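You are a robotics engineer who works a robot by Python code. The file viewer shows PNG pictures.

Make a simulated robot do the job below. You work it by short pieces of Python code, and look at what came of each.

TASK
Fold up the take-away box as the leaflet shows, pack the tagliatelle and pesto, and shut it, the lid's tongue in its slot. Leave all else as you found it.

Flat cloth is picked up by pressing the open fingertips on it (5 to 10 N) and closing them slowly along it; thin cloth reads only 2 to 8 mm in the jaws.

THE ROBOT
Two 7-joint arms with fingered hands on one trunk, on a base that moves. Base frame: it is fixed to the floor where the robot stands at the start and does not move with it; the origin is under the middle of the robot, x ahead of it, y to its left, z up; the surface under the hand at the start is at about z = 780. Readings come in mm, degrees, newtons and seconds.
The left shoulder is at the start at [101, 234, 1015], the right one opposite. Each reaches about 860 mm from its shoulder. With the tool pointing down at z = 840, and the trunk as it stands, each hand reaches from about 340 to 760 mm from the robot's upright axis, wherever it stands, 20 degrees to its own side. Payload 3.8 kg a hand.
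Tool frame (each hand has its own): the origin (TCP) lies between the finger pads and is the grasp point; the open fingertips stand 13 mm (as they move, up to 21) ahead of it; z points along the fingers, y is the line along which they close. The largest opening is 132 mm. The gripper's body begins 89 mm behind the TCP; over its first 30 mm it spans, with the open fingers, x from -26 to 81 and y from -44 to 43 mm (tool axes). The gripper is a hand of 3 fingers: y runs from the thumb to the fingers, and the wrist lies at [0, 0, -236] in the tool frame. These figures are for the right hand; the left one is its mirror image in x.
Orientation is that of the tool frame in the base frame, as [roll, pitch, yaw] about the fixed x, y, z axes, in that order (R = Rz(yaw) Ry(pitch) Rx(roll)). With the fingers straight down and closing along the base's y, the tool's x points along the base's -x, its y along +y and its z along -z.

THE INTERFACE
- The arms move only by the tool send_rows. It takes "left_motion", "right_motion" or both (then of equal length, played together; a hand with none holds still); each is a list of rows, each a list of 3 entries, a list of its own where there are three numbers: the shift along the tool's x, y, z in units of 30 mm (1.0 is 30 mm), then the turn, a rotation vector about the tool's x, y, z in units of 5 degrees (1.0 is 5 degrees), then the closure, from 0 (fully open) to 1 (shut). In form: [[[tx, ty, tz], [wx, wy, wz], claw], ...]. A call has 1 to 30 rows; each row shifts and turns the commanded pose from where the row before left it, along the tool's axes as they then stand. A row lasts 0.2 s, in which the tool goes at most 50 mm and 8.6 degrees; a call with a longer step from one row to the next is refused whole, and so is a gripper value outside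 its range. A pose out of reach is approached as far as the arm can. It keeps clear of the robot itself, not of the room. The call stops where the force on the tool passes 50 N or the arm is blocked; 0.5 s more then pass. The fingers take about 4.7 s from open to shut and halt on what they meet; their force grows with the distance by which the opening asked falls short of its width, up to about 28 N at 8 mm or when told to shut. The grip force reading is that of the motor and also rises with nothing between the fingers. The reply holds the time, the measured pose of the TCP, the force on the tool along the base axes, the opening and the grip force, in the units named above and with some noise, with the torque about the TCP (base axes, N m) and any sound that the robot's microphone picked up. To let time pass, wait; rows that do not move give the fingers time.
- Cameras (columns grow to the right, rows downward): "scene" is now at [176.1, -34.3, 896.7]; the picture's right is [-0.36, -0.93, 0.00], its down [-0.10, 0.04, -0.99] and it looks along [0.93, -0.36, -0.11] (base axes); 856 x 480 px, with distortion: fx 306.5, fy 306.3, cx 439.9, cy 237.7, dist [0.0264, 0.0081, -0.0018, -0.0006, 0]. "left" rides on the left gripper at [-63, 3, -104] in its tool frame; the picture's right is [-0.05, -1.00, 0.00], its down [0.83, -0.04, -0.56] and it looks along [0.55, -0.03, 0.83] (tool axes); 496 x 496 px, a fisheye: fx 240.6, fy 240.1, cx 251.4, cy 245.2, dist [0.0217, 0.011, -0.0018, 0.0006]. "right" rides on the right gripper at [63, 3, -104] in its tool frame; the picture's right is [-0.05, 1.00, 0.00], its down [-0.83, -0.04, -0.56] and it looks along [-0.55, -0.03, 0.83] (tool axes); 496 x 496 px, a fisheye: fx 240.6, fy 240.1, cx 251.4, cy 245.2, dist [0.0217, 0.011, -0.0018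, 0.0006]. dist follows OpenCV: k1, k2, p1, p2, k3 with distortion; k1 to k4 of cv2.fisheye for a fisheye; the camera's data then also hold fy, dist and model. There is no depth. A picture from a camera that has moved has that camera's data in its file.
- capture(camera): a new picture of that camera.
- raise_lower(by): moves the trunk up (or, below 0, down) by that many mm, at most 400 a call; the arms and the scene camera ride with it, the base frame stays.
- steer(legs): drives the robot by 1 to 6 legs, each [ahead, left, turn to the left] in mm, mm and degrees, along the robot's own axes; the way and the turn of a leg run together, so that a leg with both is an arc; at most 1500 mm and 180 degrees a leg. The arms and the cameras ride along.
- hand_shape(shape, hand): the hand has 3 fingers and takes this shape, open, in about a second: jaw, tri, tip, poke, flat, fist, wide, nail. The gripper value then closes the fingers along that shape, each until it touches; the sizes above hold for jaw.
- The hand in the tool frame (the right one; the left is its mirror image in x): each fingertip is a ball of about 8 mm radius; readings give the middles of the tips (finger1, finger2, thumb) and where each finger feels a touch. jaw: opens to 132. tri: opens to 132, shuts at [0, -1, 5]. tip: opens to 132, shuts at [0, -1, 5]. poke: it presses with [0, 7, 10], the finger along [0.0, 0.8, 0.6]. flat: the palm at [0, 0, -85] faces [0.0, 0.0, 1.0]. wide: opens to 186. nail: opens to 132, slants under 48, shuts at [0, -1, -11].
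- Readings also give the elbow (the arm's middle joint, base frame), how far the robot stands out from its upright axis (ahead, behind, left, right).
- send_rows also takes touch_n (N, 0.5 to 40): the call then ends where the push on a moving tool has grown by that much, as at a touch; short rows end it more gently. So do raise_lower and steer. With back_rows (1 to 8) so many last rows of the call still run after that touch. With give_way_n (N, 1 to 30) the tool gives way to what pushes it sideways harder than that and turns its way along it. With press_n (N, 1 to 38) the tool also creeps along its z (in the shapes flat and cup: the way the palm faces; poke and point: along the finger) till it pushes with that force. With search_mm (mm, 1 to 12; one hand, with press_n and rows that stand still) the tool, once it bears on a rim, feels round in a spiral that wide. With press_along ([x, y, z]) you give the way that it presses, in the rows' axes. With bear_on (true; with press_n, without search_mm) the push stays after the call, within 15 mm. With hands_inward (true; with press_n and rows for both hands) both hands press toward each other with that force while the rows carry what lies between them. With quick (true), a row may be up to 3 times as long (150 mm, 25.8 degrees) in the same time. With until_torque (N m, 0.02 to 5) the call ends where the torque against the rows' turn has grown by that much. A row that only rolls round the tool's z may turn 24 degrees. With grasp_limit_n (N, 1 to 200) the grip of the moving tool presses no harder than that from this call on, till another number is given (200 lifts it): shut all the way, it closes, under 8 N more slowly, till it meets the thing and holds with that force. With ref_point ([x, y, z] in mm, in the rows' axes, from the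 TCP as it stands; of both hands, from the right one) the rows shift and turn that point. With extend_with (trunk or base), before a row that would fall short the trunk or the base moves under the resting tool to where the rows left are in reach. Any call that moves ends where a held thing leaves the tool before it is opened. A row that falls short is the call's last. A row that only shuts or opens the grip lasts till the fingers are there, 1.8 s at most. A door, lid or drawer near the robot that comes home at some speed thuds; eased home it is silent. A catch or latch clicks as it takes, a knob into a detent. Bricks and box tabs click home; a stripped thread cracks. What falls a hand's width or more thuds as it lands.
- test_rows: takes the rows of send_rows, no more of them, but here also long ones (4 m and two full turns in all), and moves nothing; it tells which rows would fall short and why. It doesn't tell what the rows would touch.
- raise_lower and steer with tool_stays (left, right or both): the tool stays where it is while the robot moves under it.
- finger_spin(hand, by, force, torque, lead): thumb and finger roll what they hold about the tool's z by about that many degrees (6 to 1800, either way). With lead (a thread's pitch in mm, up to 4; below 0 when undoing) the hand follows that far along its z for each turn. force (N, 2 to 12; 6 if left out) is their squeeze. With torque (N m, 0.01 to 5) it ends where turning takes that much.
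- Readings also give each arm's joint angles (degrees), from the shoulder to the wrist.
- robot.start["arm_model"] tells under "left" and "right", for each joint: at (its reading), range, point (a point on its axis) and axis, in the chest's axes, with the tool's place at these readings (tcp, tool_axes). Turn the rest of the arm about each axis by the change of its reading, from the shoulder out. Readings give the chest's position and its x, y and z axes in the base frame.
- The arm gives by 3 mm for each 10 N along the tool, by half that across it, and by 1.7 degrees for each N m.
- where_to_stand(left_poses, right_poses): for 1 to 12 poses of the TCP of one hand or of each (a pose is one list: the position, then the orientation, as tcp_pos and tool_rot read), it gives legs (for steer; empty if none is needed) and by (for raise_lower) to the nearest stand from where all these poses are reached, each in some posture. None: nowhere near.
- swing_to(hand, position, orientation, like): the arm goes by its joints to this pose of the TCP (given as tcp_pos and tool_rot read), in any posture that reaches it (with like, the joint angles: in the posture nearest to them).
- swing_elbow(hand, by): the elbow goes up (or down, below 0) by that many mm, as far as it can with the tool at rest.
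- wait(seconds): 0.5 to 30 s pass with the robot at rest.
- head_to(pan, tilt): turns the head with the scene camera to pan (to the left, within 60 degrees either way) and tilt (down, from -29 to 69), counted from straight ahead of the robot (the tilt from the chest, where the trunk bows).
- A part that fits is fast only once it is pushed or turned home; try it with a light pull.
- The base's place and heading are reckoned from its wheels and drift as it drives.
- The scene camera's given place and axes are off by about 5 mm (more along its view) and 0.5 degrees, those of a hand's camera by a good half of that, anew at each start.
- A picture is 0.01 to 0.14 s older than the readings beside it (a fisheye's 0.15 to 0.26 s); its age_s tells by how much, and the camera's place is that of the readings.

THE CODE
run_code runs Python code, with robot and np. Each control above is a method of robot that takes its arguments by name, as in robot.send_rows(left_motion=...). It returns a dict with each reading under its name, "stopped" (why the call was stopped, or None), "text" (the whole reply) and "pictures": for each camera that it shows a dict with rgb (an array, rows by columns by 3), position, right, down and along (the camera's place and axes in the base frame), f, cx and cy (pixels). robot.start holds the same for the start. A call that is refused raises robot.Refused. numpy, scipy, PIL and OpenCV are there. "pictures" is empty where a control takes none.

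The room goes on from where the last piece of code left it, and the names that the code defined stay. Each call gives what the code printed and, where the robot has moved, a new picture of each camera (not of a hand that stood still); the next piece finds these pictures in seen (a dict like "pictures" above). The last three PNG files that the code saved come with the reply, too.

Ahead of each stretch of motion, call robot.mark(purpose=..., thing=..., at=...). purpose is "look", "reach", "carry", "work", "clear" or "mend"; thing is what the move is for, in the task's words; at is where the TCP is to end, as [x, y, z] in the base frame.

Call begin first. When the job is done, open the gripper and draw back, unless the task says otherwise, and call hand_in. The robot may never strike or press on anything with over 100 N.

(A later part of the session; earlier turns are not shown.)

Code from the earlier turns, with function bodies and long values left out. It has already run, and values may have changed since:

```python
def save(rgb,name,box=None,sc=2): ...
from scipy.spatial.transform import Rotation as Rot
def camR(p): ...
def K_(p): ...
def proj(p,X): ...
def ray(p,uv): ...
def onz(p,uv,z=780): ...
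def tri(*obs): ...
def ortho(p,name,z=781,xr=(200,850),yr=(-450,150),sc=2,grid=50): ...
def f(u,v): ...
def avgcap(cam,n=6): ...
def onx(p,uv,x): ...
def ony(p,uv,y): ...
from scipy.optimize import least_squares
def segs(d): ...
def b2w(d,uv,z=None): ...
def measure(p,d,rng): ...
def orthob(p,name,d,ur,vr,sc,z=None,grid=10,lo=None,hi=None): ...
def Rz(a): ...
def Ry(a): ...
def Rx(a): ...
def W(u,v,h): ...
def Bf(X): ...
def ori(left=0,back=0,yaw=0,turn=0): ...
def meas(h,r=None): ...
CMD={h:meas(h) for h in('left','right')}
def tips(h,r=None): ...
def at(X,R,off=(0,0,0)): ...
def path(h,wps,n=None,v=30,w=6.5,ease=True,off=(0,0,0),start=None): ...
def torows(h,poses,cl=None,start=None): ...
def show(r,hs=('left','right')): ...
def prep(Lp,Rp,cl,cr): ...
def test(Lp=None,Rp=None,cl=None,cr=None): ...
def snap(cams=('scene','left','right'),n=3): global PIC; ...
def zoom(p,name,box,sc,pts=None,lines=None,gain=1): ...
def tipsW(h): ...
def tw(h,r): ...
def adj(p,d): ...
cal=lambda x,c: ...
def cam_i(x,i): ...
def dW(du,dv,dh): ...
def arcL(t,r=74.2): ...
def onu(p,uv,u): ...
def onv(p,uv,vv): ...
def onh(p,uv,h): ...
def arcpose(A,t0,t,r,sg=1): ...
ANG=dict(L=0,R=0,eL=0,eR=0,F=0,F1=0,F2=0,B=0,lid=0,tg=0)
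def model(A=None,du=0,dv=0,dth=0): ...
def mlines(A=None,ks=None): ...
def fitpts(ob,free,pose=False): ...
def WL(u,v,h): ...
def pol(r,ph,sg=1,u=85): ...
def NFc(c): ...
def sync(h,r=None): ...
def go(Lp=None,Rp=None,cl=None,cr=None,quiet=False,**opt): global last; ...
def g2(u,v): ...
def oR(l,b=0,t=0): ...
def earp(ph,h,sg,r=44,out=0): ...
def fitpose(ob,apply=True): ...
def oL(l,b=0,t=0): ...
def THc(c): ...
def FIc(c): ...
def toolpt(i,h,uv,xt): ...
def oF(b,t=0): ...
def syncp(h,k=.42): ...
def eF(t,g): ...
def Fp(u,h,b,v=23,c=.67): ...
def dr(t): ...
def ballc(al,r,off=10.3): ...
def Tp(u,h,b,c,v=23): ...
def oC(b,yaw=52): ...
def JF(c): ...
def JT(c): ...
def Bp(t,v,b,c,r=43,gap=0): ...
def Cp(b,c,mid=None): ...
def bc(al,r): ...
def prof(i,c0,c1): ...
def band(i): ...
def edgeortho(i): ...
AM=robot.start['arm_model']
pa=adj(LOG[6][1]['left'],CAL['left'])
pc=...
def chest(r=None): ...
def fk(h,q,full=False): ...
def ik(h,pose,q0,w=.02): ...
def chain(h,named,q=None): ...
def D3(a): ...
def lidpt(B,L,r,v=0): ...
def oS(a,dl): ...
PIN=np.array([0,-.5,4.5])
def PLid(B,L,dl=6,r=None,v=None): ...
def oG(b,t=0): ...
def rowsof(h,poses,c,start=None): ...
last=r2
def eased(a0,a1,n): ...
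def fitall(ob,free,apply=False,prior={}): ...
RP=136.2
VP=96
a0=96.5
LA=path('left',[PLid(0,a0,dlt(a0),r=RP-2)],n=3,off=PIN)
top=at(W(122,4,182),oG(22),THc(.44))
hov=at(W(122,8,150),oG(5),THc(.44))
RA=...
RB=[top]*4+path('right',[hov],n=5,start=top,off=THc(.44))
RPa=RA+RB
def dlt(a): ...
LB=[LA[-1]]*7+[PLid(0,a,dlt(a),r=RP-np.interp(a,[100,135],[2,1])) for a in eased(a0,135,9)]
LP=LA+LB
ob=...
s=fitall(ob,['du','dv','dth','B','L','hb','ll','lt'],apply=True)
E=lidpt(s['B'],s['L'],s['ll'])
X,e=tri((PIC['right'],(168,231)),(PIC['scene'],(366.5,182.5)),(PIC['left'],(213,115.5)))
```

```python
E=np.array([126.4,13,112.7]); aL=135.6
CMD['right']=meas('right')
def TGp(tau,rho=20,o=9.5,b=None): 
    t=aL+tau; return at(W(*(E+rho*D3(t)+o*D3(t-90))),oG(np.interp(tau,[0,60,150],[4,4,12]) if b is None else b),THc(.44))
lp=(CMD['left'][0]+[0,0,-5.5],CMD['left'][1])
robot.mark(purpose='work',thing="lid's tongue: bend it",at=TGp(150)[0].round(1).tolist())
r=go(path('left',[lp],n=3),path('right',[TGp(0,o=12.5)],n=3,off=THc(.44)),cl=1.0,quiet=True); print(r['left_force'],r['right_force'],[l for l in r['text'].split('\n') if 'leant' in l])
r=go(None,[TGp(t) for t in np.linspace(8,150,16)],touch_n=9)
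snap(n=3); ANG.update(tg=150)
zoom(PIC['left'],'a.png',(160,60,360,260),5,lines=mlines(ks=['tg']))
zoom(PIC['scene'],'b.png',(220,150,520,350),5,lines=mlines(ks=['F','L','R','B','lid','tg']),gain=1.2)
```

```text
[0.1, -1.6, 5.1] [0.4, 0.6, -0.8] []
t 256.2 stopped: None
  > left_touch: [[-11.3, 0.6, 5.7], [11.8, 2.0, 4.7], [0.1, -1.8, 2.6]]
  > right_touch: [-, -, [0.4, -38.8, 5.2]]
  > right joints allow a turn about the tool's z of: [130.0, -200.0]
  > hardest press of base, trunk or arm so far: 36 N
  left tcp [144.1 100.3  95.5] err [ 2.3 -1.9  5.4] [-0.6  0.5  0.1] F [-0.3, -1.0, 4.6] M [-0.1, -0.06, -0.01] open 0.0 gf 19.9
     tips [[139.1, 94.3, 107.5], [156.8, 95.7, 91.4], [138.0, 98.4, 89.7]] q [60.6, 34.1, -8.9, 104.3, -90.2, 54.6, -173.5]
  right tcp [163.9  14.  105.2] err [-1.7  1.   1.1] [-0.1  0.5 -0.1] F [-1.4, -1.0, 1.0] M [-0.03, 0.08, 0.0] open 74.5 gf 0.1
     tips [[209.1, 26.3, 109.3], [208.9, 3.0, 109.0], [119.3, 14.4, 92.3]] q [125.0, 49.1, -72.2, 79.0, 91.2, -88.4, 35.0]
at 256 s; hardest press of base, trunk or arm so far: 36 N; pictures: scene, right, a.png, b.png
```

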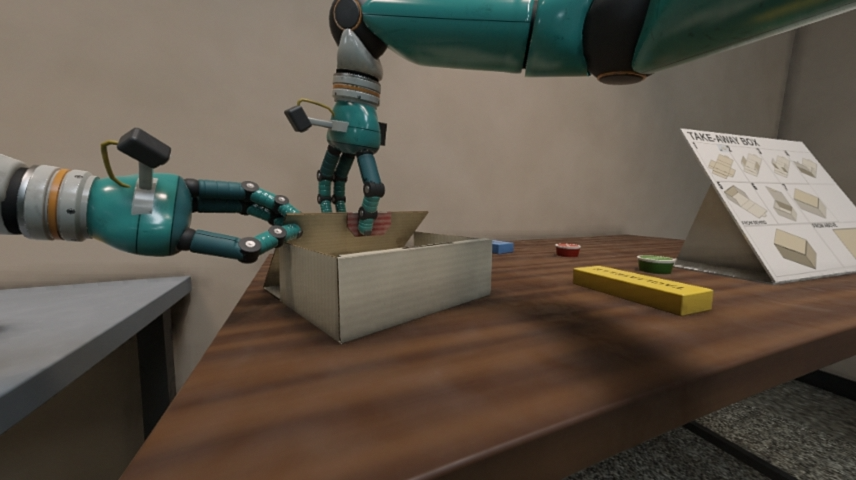

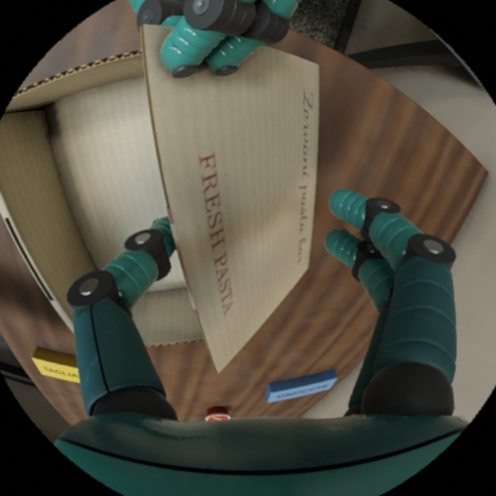

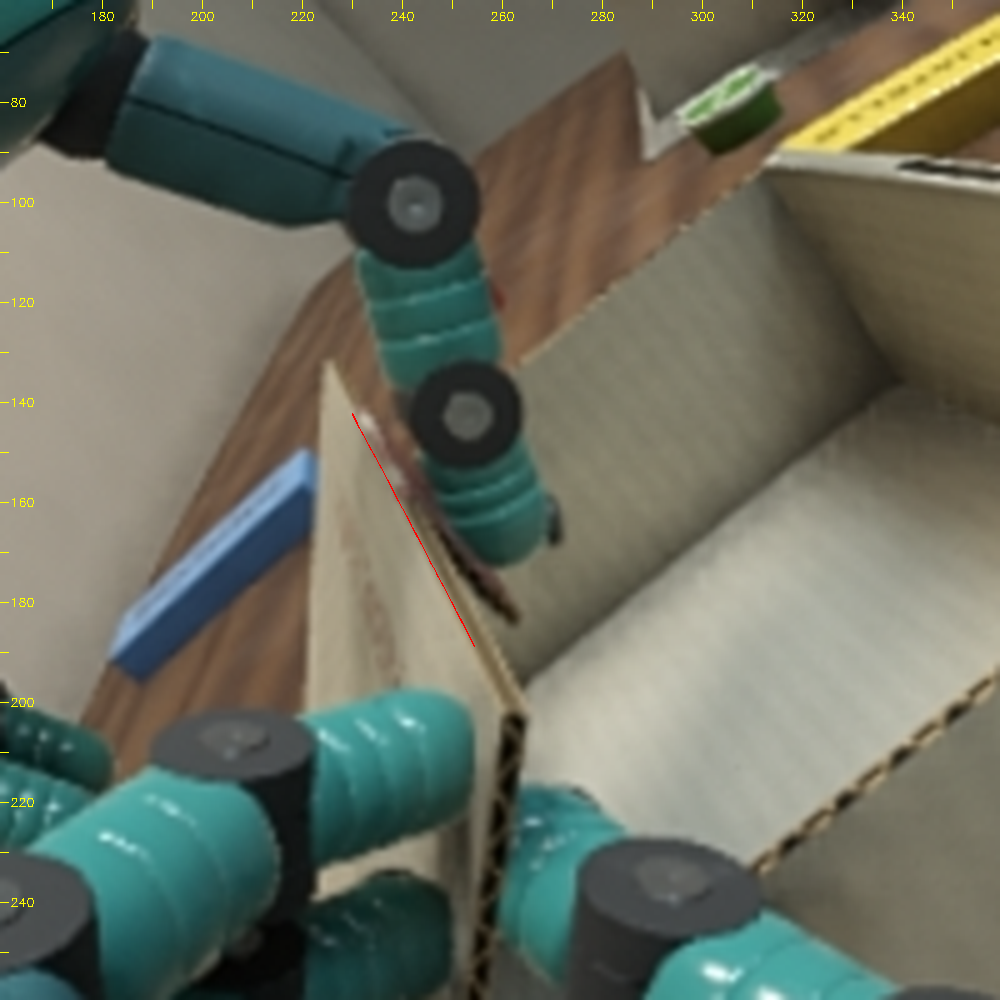

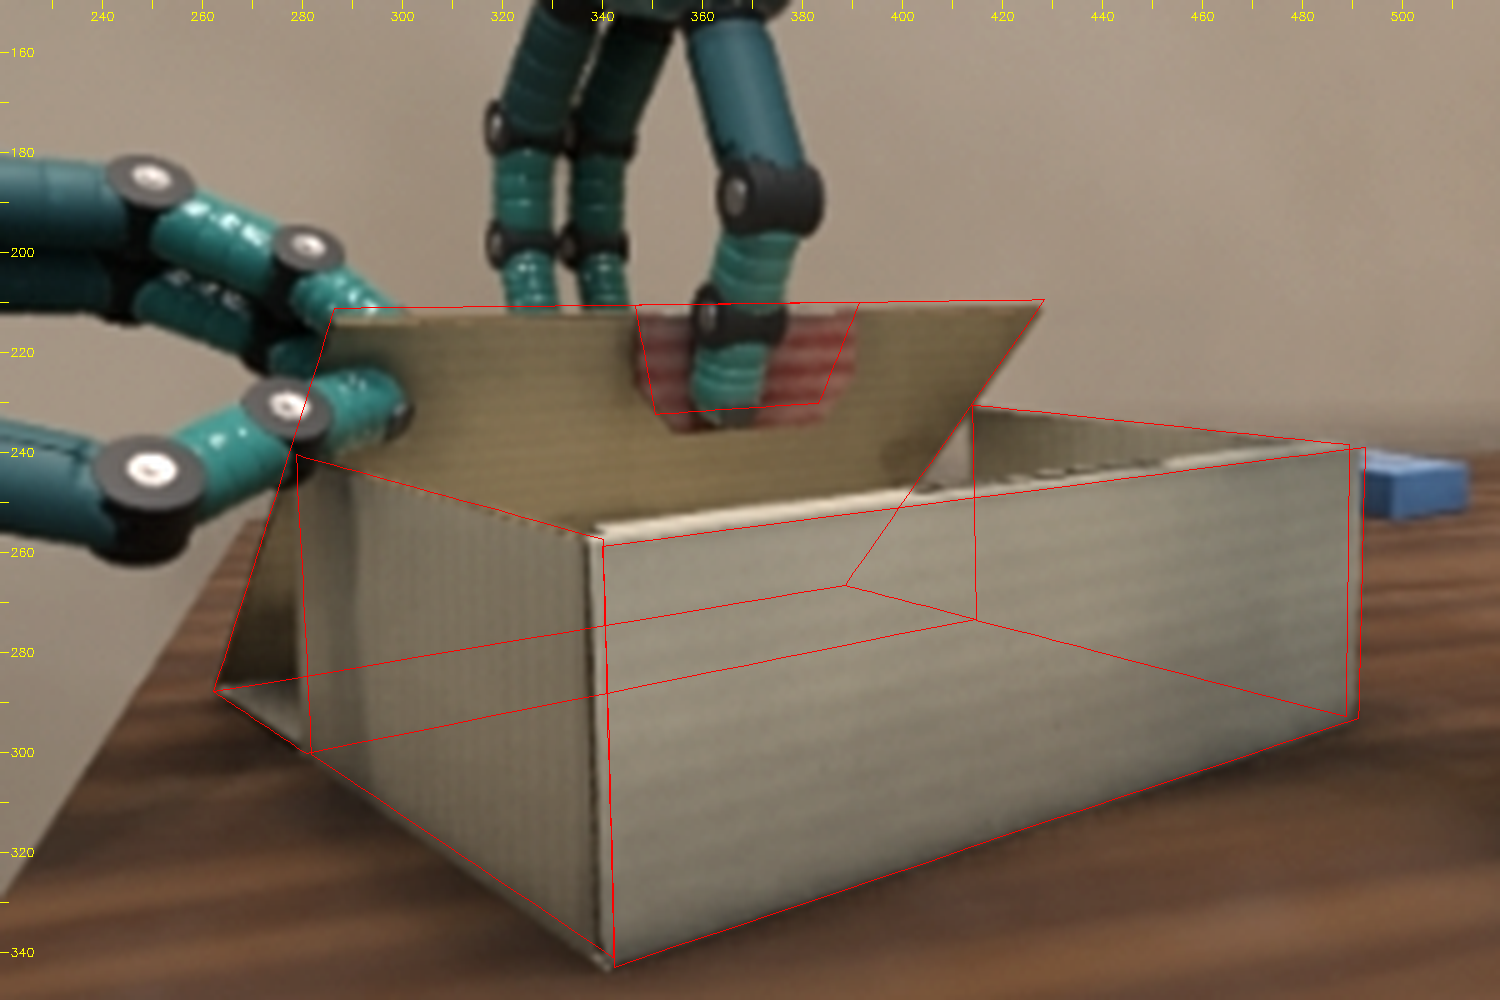

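```python
P=[TGp(t,b=b) for t,b in ((156,14),(162,16),(167,18))]
r=go(None,P+[P[-1]]*5,touch_n=4)
snap(n=3); ANG.update(tg=150)
zoom(PIC['left'],'a.png',(160,60,360,260),4,lines=mlines(ks=['tg']))
q0=np.array(last['left_joint angles'])
def capsule_clear(q):
    pts=fk('left',q,True)[2]; m=1e9
    for a,b,r_ in ((pts[2],pts[3],60),(pts[3],pts[4],60),(pts[4],pts[5],52),(pts[5],pts[5],76)):
        for t in np.linspace(0,1,8):
            X=a+(b-a)*t; d1=np.linalg.norm([max(348-X[0],0),max(210-X[1],0),max(X[2]-739,0)]); d2=np.linalg.norm([max(297-X[0],0),max(X[1]-72,0),max(X[2]-780,0)]); m=min(m,d1-r_,d2-r_)
    return m
print('now',capsule_clear(q0))
def ikhigh(pose,q0):
    rg=np.array(AM['left']['range']); q0=np.clip(q0,rg[:,0]+.6,rg[:,1]-.6)
    def f(q):
        P_,R,pts=fk('left',q,True); return np.r_[P_-pose[0],np.degrees(Rot.from_matrix(R@pose[1].T).as_rotvec())*3,.02*(q-q0),.001*(pts[3][2]-900)]
    o=least_squares(f,q0,bounds=(rg[:,0]+.5,rg[:,1]-.5),max_nfev=80); return o.x,np.linalg.norm(o.fun[:6])
for dl,lag in ((-12,0),(0,0),(0,10),(8,10)):
    q=q0; print(dl,lag)
    for i,(B,L) in enumerate(((10,124),(20,112),(40,94),(60,78),(75,70),(90,62))):
        d_=np.interp(B,[0,40],[-12,dl]); ps=at(WL(*lidpt(B,L,RP,VP)),oS(B+L-lag*B/90,d_),PIN)
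        q,e=ikhigh(ps,q); print('  ',B,L,round(e,1),q.round(0),fk('left',q,True)[2][3].round(0),round(capsule_clear(q)))
```

```text
t 258.3 stopped: None
  > left_mean force: [1.45, -0.1, 4.57]
  > left_touch: [[-10.8, 1.2, 5.9], [11.7, 2.2, 4.8], [0.2, -2.4, 2.6]]
  > right_mean force: [-1.79, -0.81, -0.55]
  > right_touch: [-, -, [-0.2, -37.9, 4.0]]
  > right joints allow a turn about the tool's z of: [130.0, -210.0]
  > hardest press of base, trunk or arm so far: 36 N
  left tcp [145.2 102.   95.9] err [ 3.5 -0.2  5.8] [-0.7  0.7  0.4] F [1.8, -0.7, 4.3] M [-0.09, -0.08, 0.02] open 0.0 gf 19.9
     tips [[140.3, 96.0, 108.0], [157.9, 97.4, 91.8], [139.2, 100.0, 90.1]] q [60.5, 34.1, -8.9, 104.4, -90.3, 54.5, -173.2]
  right tcp [169.2  12.4 109. ] err [-1.3 -0.6  0.7] [-0.   0.3 -0.1] F [-1.3, 0.2, -1.1] M [0.02, -0.02, -0.02] open 72.7 gf 0.1
     tips [[213.7, 24.7, 118.0], [213.5, 1.4, 117.7], [126.3, 12.8, 91.3]] q [123.8, 52.1, -71.3, 85.0, 87.4, -83.8, 38.1]
now -9.306485327082129
-12 0
   10 124 3.0 [  63.   34.   -8.  104.  -90.   58. -171.] [293. 358. 775.] -5
   20 112 0.0 [  65.   34.   -7.  103.  -88.   59. -170.] [300. 358. 782.] -1
   40 94 0.0 [  65.   35.   -8.  108.  -91.   58. -165.] [304. 363. 788.] 4
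   60 78 0.0 [  65.   36.   -9.  115.  -96.   57. -161.] [301. 367. 788.] 7
   75 70 0.0 [  63.   37.  -11.  121. -102.   56. -161.] [293. 371. 782.] 8
   90 62 0.0 [  61.   37.  -14.  127. -109.   55. -161.] [282. 373. 774.] 10
0 0
   10 124 2.5 [  61.   35.   -9.  105.  -90.   53. -171.] [286. 365. 772.] -5
   20 112 0.0 [  61.   34.   -8.  107.  -91.   51. -169.] [284. 364. 770.] -5
   40 94 0.0 [  58.   32.   -8.  115. -100.   46. -162.] [269. 359. 757.] -7
   60 78 0.0 [  57.   33.   -9.  120. -106.   45. -159.] [266. 361. 755.] -2
   75 70 0.0 [  55.   33.  -12.  126. -111.   44. -161.] [254. 363. 748.] 2
   90 62 0.0 [  52.   32.  -15.  130. -117.   43. -164.] [239. 364. 739.] 5
0 10
   10 124 1.4 [  61.   34.   -8.  105.  -90.   54. -171.] [285. 360. 769.] -8
   20 112 0.0 [  61.   33.   -7.  107.  -91.   52. -167.] [283. 359. 767.] -8
   40 94 0.0 [  58.   31.   -7.  115. -100.   47. -158.] [268. 353. 753.] -9
   60 78 0.0 [  57.   31.   -8.  120. -106.   47. -153.] [264. 353. 750.] -4
   75 70 0.0 [  55.   31.  -11.  126. -111.   46. -154.] [252. 354. 742.] -1
   90 62 0.0 [  51.   30.  -14.  130. -117.   45. -156.] [235. 354. 733.] 4
8 10
   10 124 1.0 [  60.   34.   -9.  106.  -90.   51. -171.] [280. 364. 767.] -9
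   20 112 0.0 [  58.   33.   -8.  109.  -93.   47. -166.] [272. 361. 760.] -11
   40 94 0.0 [  53.   26.   -7.  118. -109.   41. -156.] [244. 336. 730.] -17
   60 78 0.0 [  52.   25.   -8.  124. -116.   42. -151.] [237. 331. 725.] -10
   75 70 0.0 [  49.   25.  -11.  128. -120.   41. -154.] [222. 332. 717.] 1
   90 62 0.0 [  46.   25.  -15.  131. -124.   39. -158.] [203. 334. 710.] 17
at 258 s; hardest press of base, trunk or arm so far: 36 N; pictures: scene, right, a.png
```

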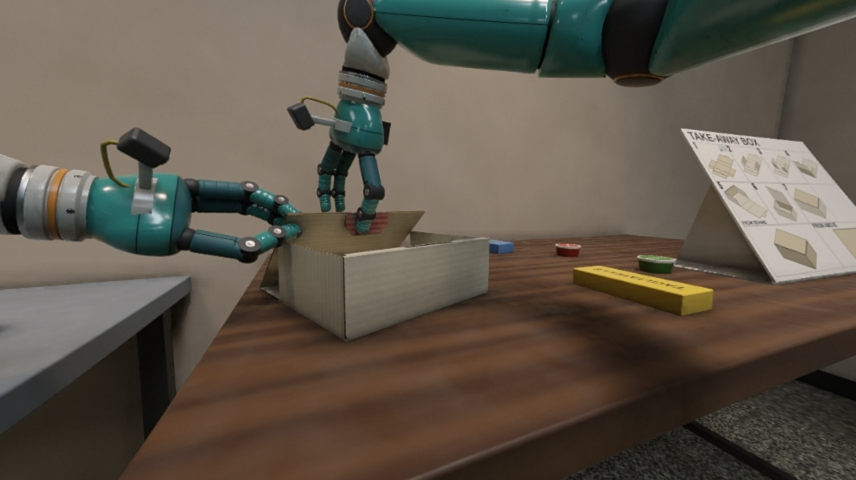

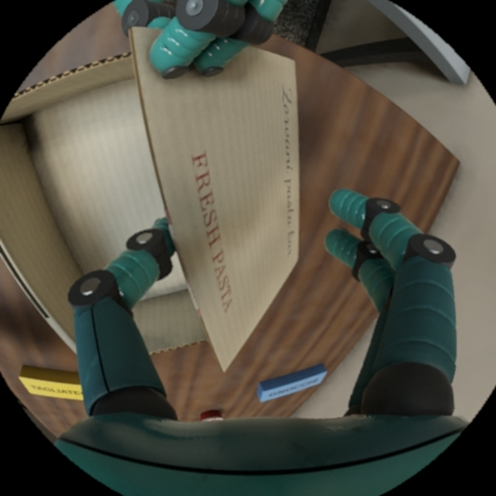

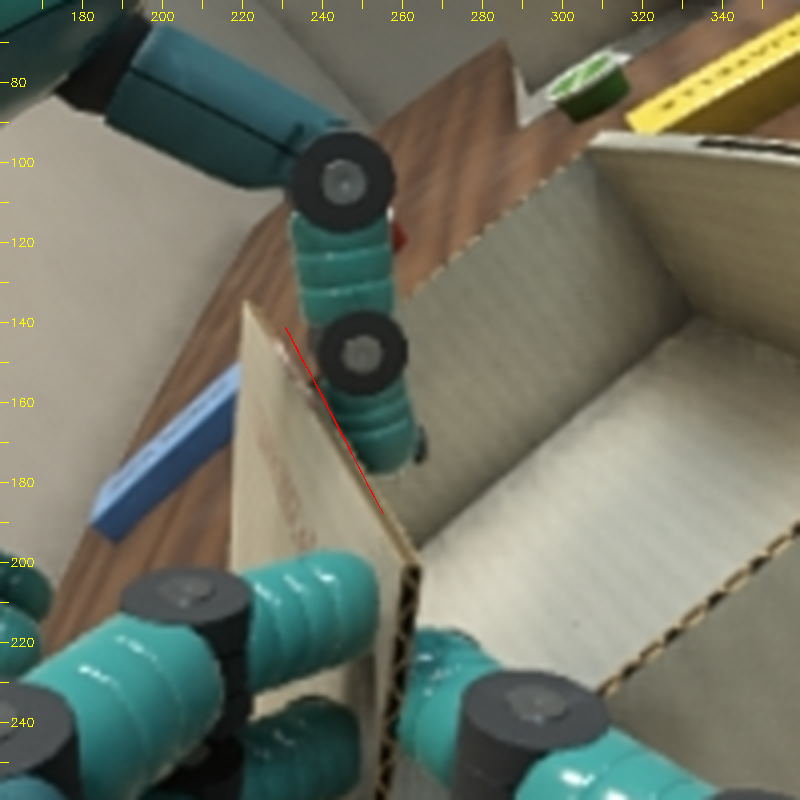

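```python
def ikz(h,pose,q0,z):
    def f(q):
        P_,R,pts=fk(h,q,True); return np.r_[P_-pose[0],np.degrees(Rot.from_matrix(R@pose[1].T).as_rotvec())*3,.001*(q-q0),.3*(pts[3][2]-z)]
    o=least_squares(f,q0,max_nfev=60); return o.x
print(last['left_elbow'])
for (B,L,dl,lag) in ((0,135.6,-12,0),(0,135.6,-20,0),(0,135.6,-12,8),(40,94,-12,5),(90,62,-12,8),(90,62,-22,8),(42,62,-10,0)):
    ps=at(WL(*lidpt(B,L,RP,VP)),oS(B+L-lag,dl),PIN); q=q0.copy(); print(B,L,dl,lag)
    for z in (740,770,800,830,860,900):
        q=ikz('left',ps,q,z); print('   ',z,q.round(0),fk('left',q,True)[2][3].round(0),round(capsule_clear(q)))
```

```text
[279.6, 363.0, 768.4]
0 135.6 -12 0
    740 [  61.   19.    4.  103.  -99.   73. -178.] [278. 291. 740.] -30
    770 [  61.   34.   -9.  103.  -88.   57. -177.] [286. 359. 770.] -9
    800 [  64.   43.  -17.  103.  -80.   47. -178.] [294. 396. 800.] 13
    830 [  67.   50.  -26.  103.  -72.   39. -181.] [301. 421. 830.] 38
    860 [  70.   56.  -34.  103.  -63.   32. -186.] [307. 438. 860.] 64
    900 [  77.   62.  -46.  104.  -48.   25. -196.] [317. 452. 900.] 95
0 135.6 -20 0
    740 [  68.   10.   15.   98. -107.   92. -180.] [301. 235. 752.] -27
    770 [  66.   26.   -1.   98.  -93.   75. -177.] [306. 318. 770.] -15
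    800 [  67.   38.  -12.   98.  -83.   62. -177.] [312. 369. 800.] 9
    830 [  70.   46.  -21.   98.  -75.   53. -179.] [317. 400. 830.] 36
    860 [  73.   52.  -30.   98.  -66.   46. -183.] [322. 421. 860.] 64
    900 [  79.   59.  -42.   98.  -54.   38. -190.] [329. 439. 900.] 102
0 135.6 -12 8
    740 [  61.   19.    5.  101.  -97.   72. -172.] [278. 291. 740.] -32
    770 [  61.   34.   -9.  101.  -86.   57. -172.] [286. 359. 770.] -11
    800 [  64.   43.  -18.  101.  -77.   47. -174.] [294. 396. 800.] 12
    830 [  67.   50.  -26.  102.  -68.   39. -177.] [301. 420. 830.] 38
    860 [  71.   56.  -34.  102.  -58.   33. -183.] [308. 437. 860.] 64
    900 [  77.   62.  -46.  102.  -42.   26. -195.] [318. 451. 900.] 90
40 94 -12 5
    740 [  66.    9.   14.  108. -107.   86. -166.] [294. 232. 747.] -24
    770 [  65.   29.   -2.  107.  -94.   65. -162.] [300. 333. 770.] -9
    800 [  66.   39.  -11.  107.  -86.   53. -162.] [305. 380. 800.] 14
    830 [  68.   47.  -19.  108.  -79.   45. -163.] [309. 410. 830.] 39
    860 [  71.   54.  -27.  108.  -72.   37. -166.] [313. 431. 860.] 66
    900 [  77.   61.  -37.  108.  -61.   29. -173.] [318. 450. 900.] 104
90 62 -12 8
    740 [  58.   25.   -6.  126. -109.   66. -161.] [268. 320. 740.] -4
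    770 [  60.   36.  -13.  126. -106.   55. -157.] [279. 370. 770.] 8
    800 [  62.   44.  -19.  126. -105.   46. -154.] [288. 403. 800.] 25
    830 [  65.   51.  -25.  127. -104.   38. -151.] [296. 426. 830.] 45
    860 [  69.   56.  -31.  127. -103.   31. -148.] [302. 443. 860.] 69
    900 [  75.   63.  -40.  127. -104.   23. -143.] [310. 459. 900.] 106
90 62 -22 8
    740 [  66.    5.    8.  121. -115.   97. -168.] [286. 210. 742.] -13
    770 [  66.   28.   -7.  121. -103.   75. -160.] [304. 324. 770.] -7
    800 [  67.   38.  -14.  121.  -98.   64. -158.] [312. 370. 800.] 11
    830 [  70.   46.  -20.  121.  -95.   55. -156.] [317. 400. 830.] 36
    860 [  73.   52.  -26.  122.  -92.   47. -156.] [321. 422. 860.] 64
    900 [  78.   60.  -35.  122.  -87.   38. -156.] [325. 443. 900.] 103
42 62 -10 0
    740 [  73.   13.   18.   95. -101.   82. -147.] [328. 244. 777.] -17
    770 [  74.   13.   18.   94. -101.   83. -147.] [331. 245. 780.] -15
    800 [  72.   30.    0.   94.  -85.   65. -147.] [331. 330. 800.] 3
    830 [  73.   41.  -11.   94.  -73.   53. -149.] [332. 378. 830.] 32
    860 [  75.   49.  -21.   94.  -62.   45. -154.] [333. 407. 860.] 62
    900 [  80.   57.  -33.   94.  -47.   37. -162.] [335. 432. 900.] 102
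at 258 s; hardest press of base, trunk or arm so far: 36 N; pictures: none, as the robot has not moved
```

```python
hov=at(W(7,62,97),oG(30),FIc(.44))
RA=path('right',[at(W(96,14,104),oG(22),THc(.44)),at(W(45,25,108),oG(27),THc(.44)),at(W(-25,48,100),oG(29),THc(.44)),at(W(-62,60,74),oG(30),THc(.44)),hov],off=THc(.44),v=24)
def PL2(B,L,lag=0,dl=-12,r=None): return at(WL(*lidpt(B,L,r or RP,VP)),oS(B+L-lag,dl),PIN)
print(Bf(CMD['left'][0]+CMD['left'][1]@PIN),lidpt(0,135.6,RP))
VP=97.7; DL=dW(-1.5,0,-2.2); RP=135.5
LA=[CMD['left']]*(len(RA)-5)+path('left',[PL2(1,124,4)],n=5,off=PIN)
t_=test(LA,RA,cl=1.0)
if 'every row is in reach' in t_['text']:
    robot.mark(purpose='reach',thing='top of the front wall, to hold the tray down',at=hov[0].round(1).tolist())
    r=go(None,RA[:-5],quiet=True) if False else None
    r=go(LA,RA,cl=1.0)
    print(last['left_elbow'],capsule_clear(last['left_joint angles']))
    snap(n=3); ANG.update(lid=124,B=1,tg=88)
    zoom(PIC['left'],'a.png',(100,0,496,400),3,lines=mlines(ks=['L','B','lid','tg','F1']))
    zoom(PIC['scene'],'b.png',(220,150,520,350),5,lines=mlines(ks=['F','L','R','B','lid','tg']),gain=1.2)
    zoom(PIC['right'],'c.png',(200,0,496,400),3,lines=mlines(ks=['L','R','F1','F','lid','tg']))
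```

```text
[140.89  97.88  89.1 ] [143.21   0.    96.69]
every row is in reach
left fingertips at the last pose, as now bent (base frame): [[595.0, 7.0, 909.0], [607.0, 13.0, 889.0], [588.0, 8.0, 892.0]]
right fingertips at the last pose, as now bent (base frame): [[461.0, -75.0, 878.0], [470.0, -97.0, 878.0], [393.0, -118.0, 834.0]]
t 261.7 stopped: None
  > left_touch: [[-10.0, 1.0, 5.3], [12.6, 1.7, 6.2], [-0.3, -1.7, 3.5]]
  > left joints allow a turn about the tool's z of: [0.0, -360.0]
  > right joints allow a turn about the tool's z of: [0.0, 0.0]
  > the left forearm leant on something, up to 14 N
  > hardest press of base, trunk or arm so far: 36 N
  left tcp [163.2 102.2 116.7] err [0.7 0.2 4.4] [-0.5  0.8  0.3] F [0.4, -0.2, 0.6] M [-0.03, -0.05, 0.0] open 0.0 gf 19.7
     tips [[161.1, 96.3, 129.6], [174.3, 95.9, 110.1], [155.8, 100.5, 112.6]] q [65.0, 34.1, -6.9, 97.1, -82.2, 58.8, -166.0]
  right tcp [-34.4  61.7  79.7] err [ 0.3 -0.3  1. ] [-0.3  0.5 -0. ] F [0.0, 0.2, -0.5] M [0.0, 0.01, 0.03] open 73.6 gf 0.2
     tips [[7.3, 74.1, 97.5], [7.3, 50.8, 97.2], [-72.8, 61.9, 53.7]] q [85.5, 50.1, -27.2, 143.7, 67.0, -115.3, 66.2]
[300.4, 356.7, 780.7] -5.466103930920809
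at 262 s; hardest press of base, trunk or arm so far: 36 N; pictures: scene, right, left, a.png, b.png, c.png
```

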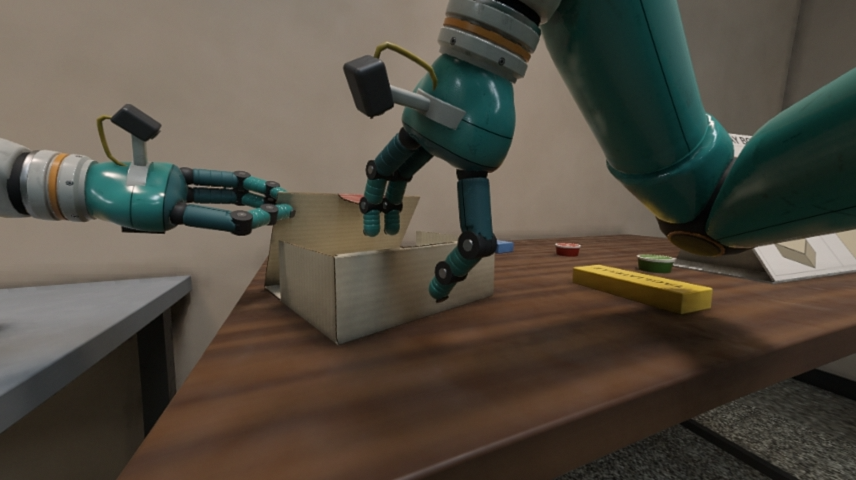

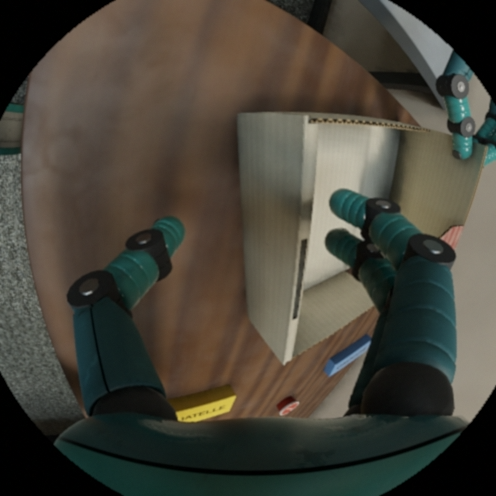

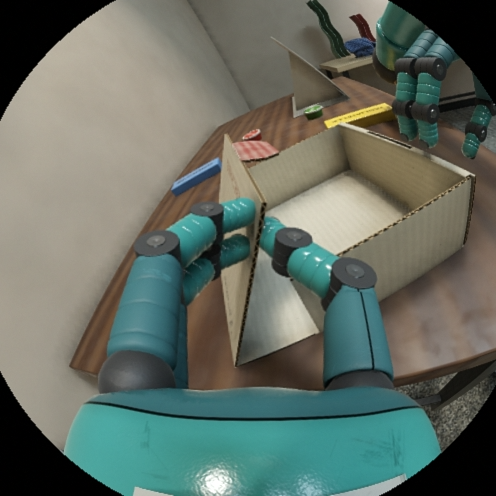

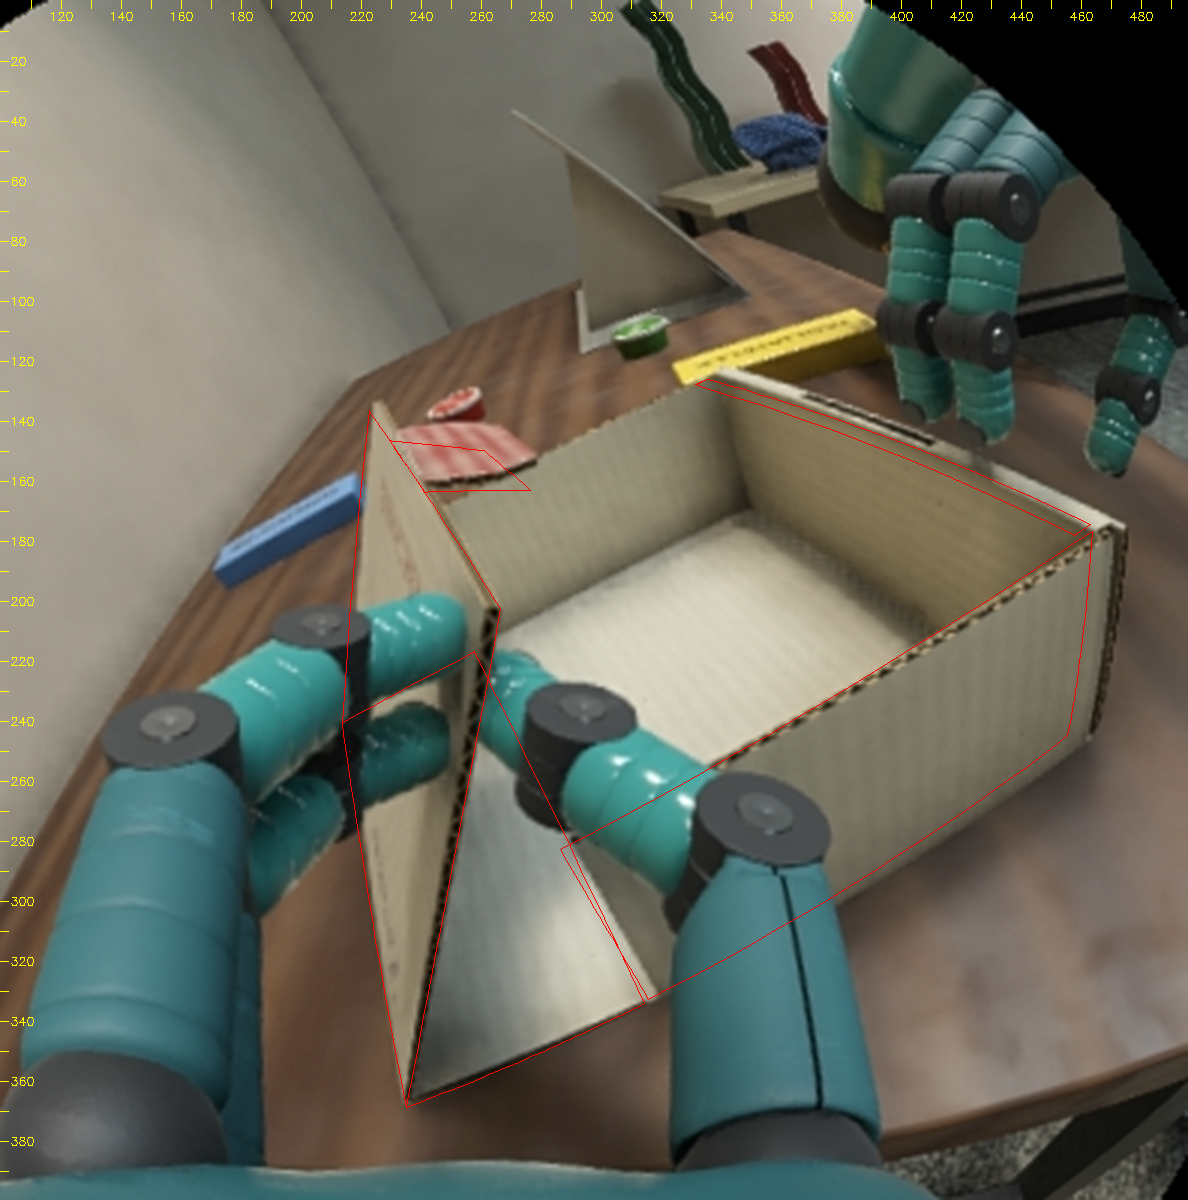

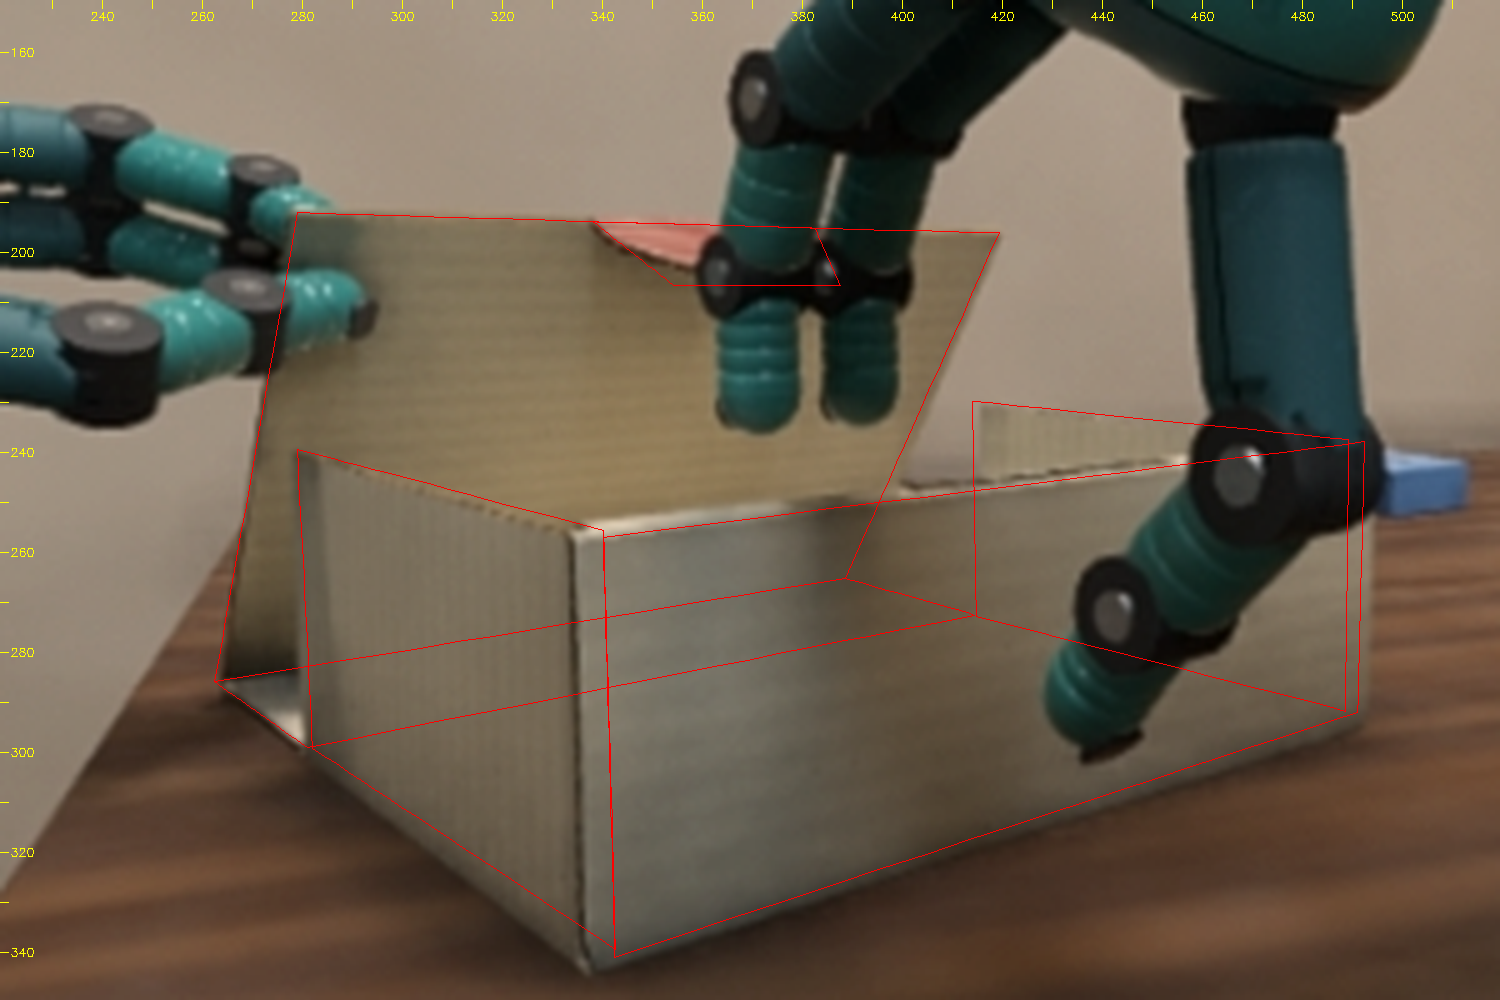

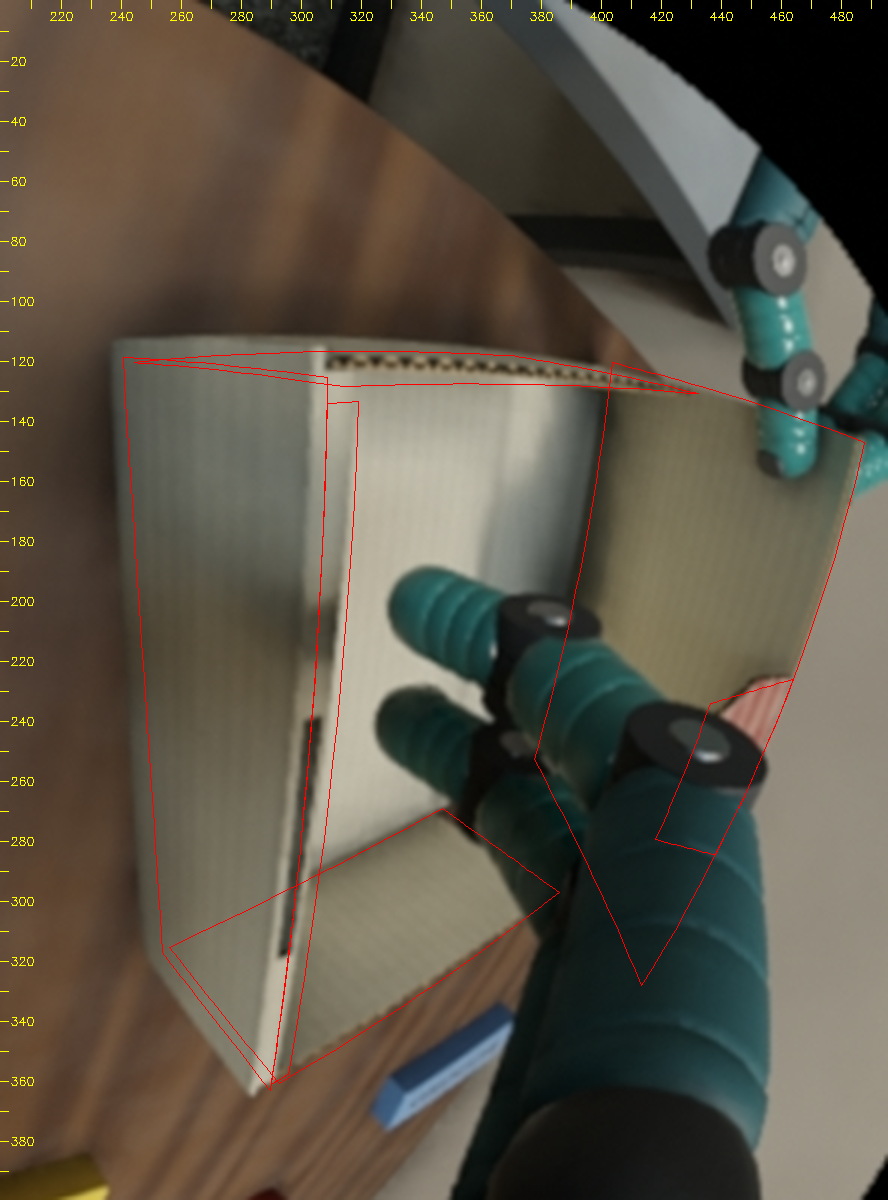

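```python
print(last['right_elbow'],last['left_elbow'])
robot.mark(purpose='mend',thing='elbows: keep them off the tables',at=CMD['left'][0].round(1).tolist())
last=robot.swing_elbow(hand='left',by=85); show(last,('left',)); print(last['left_elbow'],capsule_clear(last['left_joint angles']))
qr=np.array(last['right_joint angles'])
for b,v in ((30,62),(24,58),(18,58)):
    q=qr.copy(); ps=at(W(0,v,85),oG(b),FIc(.44)); print(b)
    for z in (880,920,960,1000,1040,1080):
        q=ikz('right',ps,q,z); pts=fk('right',q,True)[2]; print('  ',z,q.round(0),pts[3].round(0),pts[5].round(0))
```

```text
[363.9, -393.5, 900.0] [300.4, 356.7, 780.7]
t 262.8 stopped: None
  > left_touch: [[-11.3, 0.9, 5.7], [11.6, 2.2, 5.0], [-0.4, -1.8, 3.7]]
  > left hand out of reach, approached as far as the arm can: row 1
  > the left forearm leant on something, up to 22 N
  > hardest press of base, trunk or arm so far: 36 N
  left tcp [164.1 100.7 116.1] err [ 1.6 -1.3  3.8] [-0.6  0.8  0.3] F [-0.7, -0.4, 1.3] M [-0.06, -0.04, 0.04] open 0.0 gf 19.9
     tips [[162.1, 94.8, 129.0], [175.3, 94.4, 109.5], [156.8, 98.9, 112.0]] q [69.5, 49.5, -24.4, 97.4, -63.8, 42.1, -172.5]
[311.4, 413.2, 836.4] 42.02854543740611
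30
   880 [  82.   49.  -27.  146.   64. -116.   66.] [ 353. -394.  880.] [ 313. -152. 1051.]
   920 [  87.   57.  -33.  146.   67. -108.   70.] [ 354. -418.  920.] [ 313. -152. 1051.]
   960 [  93.   63.  -41.  147.   69. -100.   73.] [ 352. -434.  960.] [ 313. -152. 1051.]
   1000 [101.  68. -50. 147.  70. -92.  76.] [ 347. -445. 1000.] [ 313. -152. 1051.]
   1040 [110.  73. -62. 147.  71. -85.  79.] [ 341. -450. 1040.] [ 313. -152. 1051.]
   1080 [122.  75. -75. 148.  71. -77.  81.] [ 334. -449. 1080.] [ 313. -152. 1051.]
24
   880 [  84.   46.  -24.  141.   70. -121.   65.] [ 362. -379.  880.] [ 333. -148. 1067.]
   920 [  88.   54.  -31.  142.   73. -112.   68.] [ 361. -406.  920.] [ 333. -148. 1067.]
   960 [  94.   61.  -39.  142.   76. -103.   71.] [ 358. -426.  960.] [ 333. -148. 1067.]
   1000 [101.  67. -48. 142.  78. -95.  72.] [ 352. -438. 1000.] [ 333. -148. 1067.]
   1040 [110.  71. -59. 143.  79. -87.  74.] [ 345. -445. 1040.] [ 333. -148. 1067.]
   1080 [121.  75. -72. 143.  80. -80.  76.] [ 336. -446. 1080.] [ 333. -148. 1067.]
18
   880 [  86.   43.  -23.  136.   74. -126.   65.] [ 371. -360.  880.] [ 353. -139. 1081.]
   920 [  90.   51.  -30.  137.   79. -116.   68.] [ 371. -391.  920.] [ 353. -139. 1081.]
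   960 [  96.   58.  -38.  137.   82. -107.   69.] [ 367. -412.  960.] [ 353. -139. 1081.]
   1000 [103.  64. -47. 137.  84. -99.  70.] [ 361. -427. 1000.] [ 353. -139. 1081.]
   1040 [111.  69. -57. 138.  86. -91.  71.] [ 353. -435. 1040.] [ 353. -139. 1081.]
   1080 [122.  73. -70. 138.  88. -83.  71.] [ 343. -438. 1080.] [ 353. -139. 1081.]
at 263 s; hardest press of base, trunk or arm so far: 36 N; pictures: scene
```

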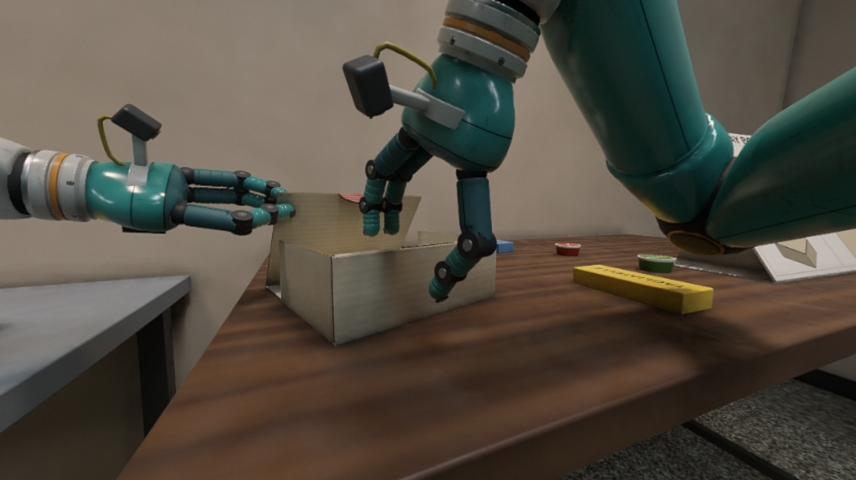

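```python
last=robot.swing_elbow(hand='right',by=120); show(last); print(last['right_elbow'],last['left_elbow'])
snap(n=3); ANG.update(tg=78)
zoom(PIC['left'],'a.png',(200,100,496,400),4,lines=mlines(ks=['L','B','lid','tg','F1']))
zoom(PIC['scene'],'b.png',(220,150,520,350),5,lines=mlines(ks=['F','L','R','B','lid','tg']),gain=1.2)
zoom(PIC['right'],'c.png',(200,80,496,400),4,lines=mlines(ks=['L','R','F1','F','lid','tg']))
```

```text
t 263.2 stopped: None
  > left_touch: [[-11.4, 1.5, 5.2], [12.0, 1.7, 5.1], [0.2, -1.2, 2.2]]
  > right hand out of reach, approached as far as the arm can: row 1
  > hardest press of base, trunk or arm so far: 36 N
  left tcp [164.1 100.7 116.1] err [ 1.6 -1.3  3.8] [-0.6  0.8  0.4] F [0.0, -1.0, 1.3] M [-0.04, -0.04, 0.02] open 0.0 gf 19.4
     tips [[162.1, 94.8, 129.0], [175.3, 94.4, 109.5], [156.8, 98.9, 112.0]] q [69.4, 49.5, -24.3, 97.4, -63.9, 42.2, -172.5]
  right tcp [-33.3  62.2  81.1] err [1.4 0.2 2.4] [-0.3  0.5 -0. ] F [0.4, 0.4, 0.1] M [0.0, 0.02, -0.01] open 73.6 gf 0.0
     tips [[8.4, 74.6, 98.9], [8.4, 51.3, 98.6], [-71.7, 62.5, 55.1]] q [85.6, 50.2, -27.3, 143.7, 67.0, -115.3, 66.3]
[363.9, -393.5, 900.0] [307.4, 414.6, 835.4]
at 263 s; hardest press of base, trunk or arm so far: 36 N; pictures: scene, a.png, b.png, c.png
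```

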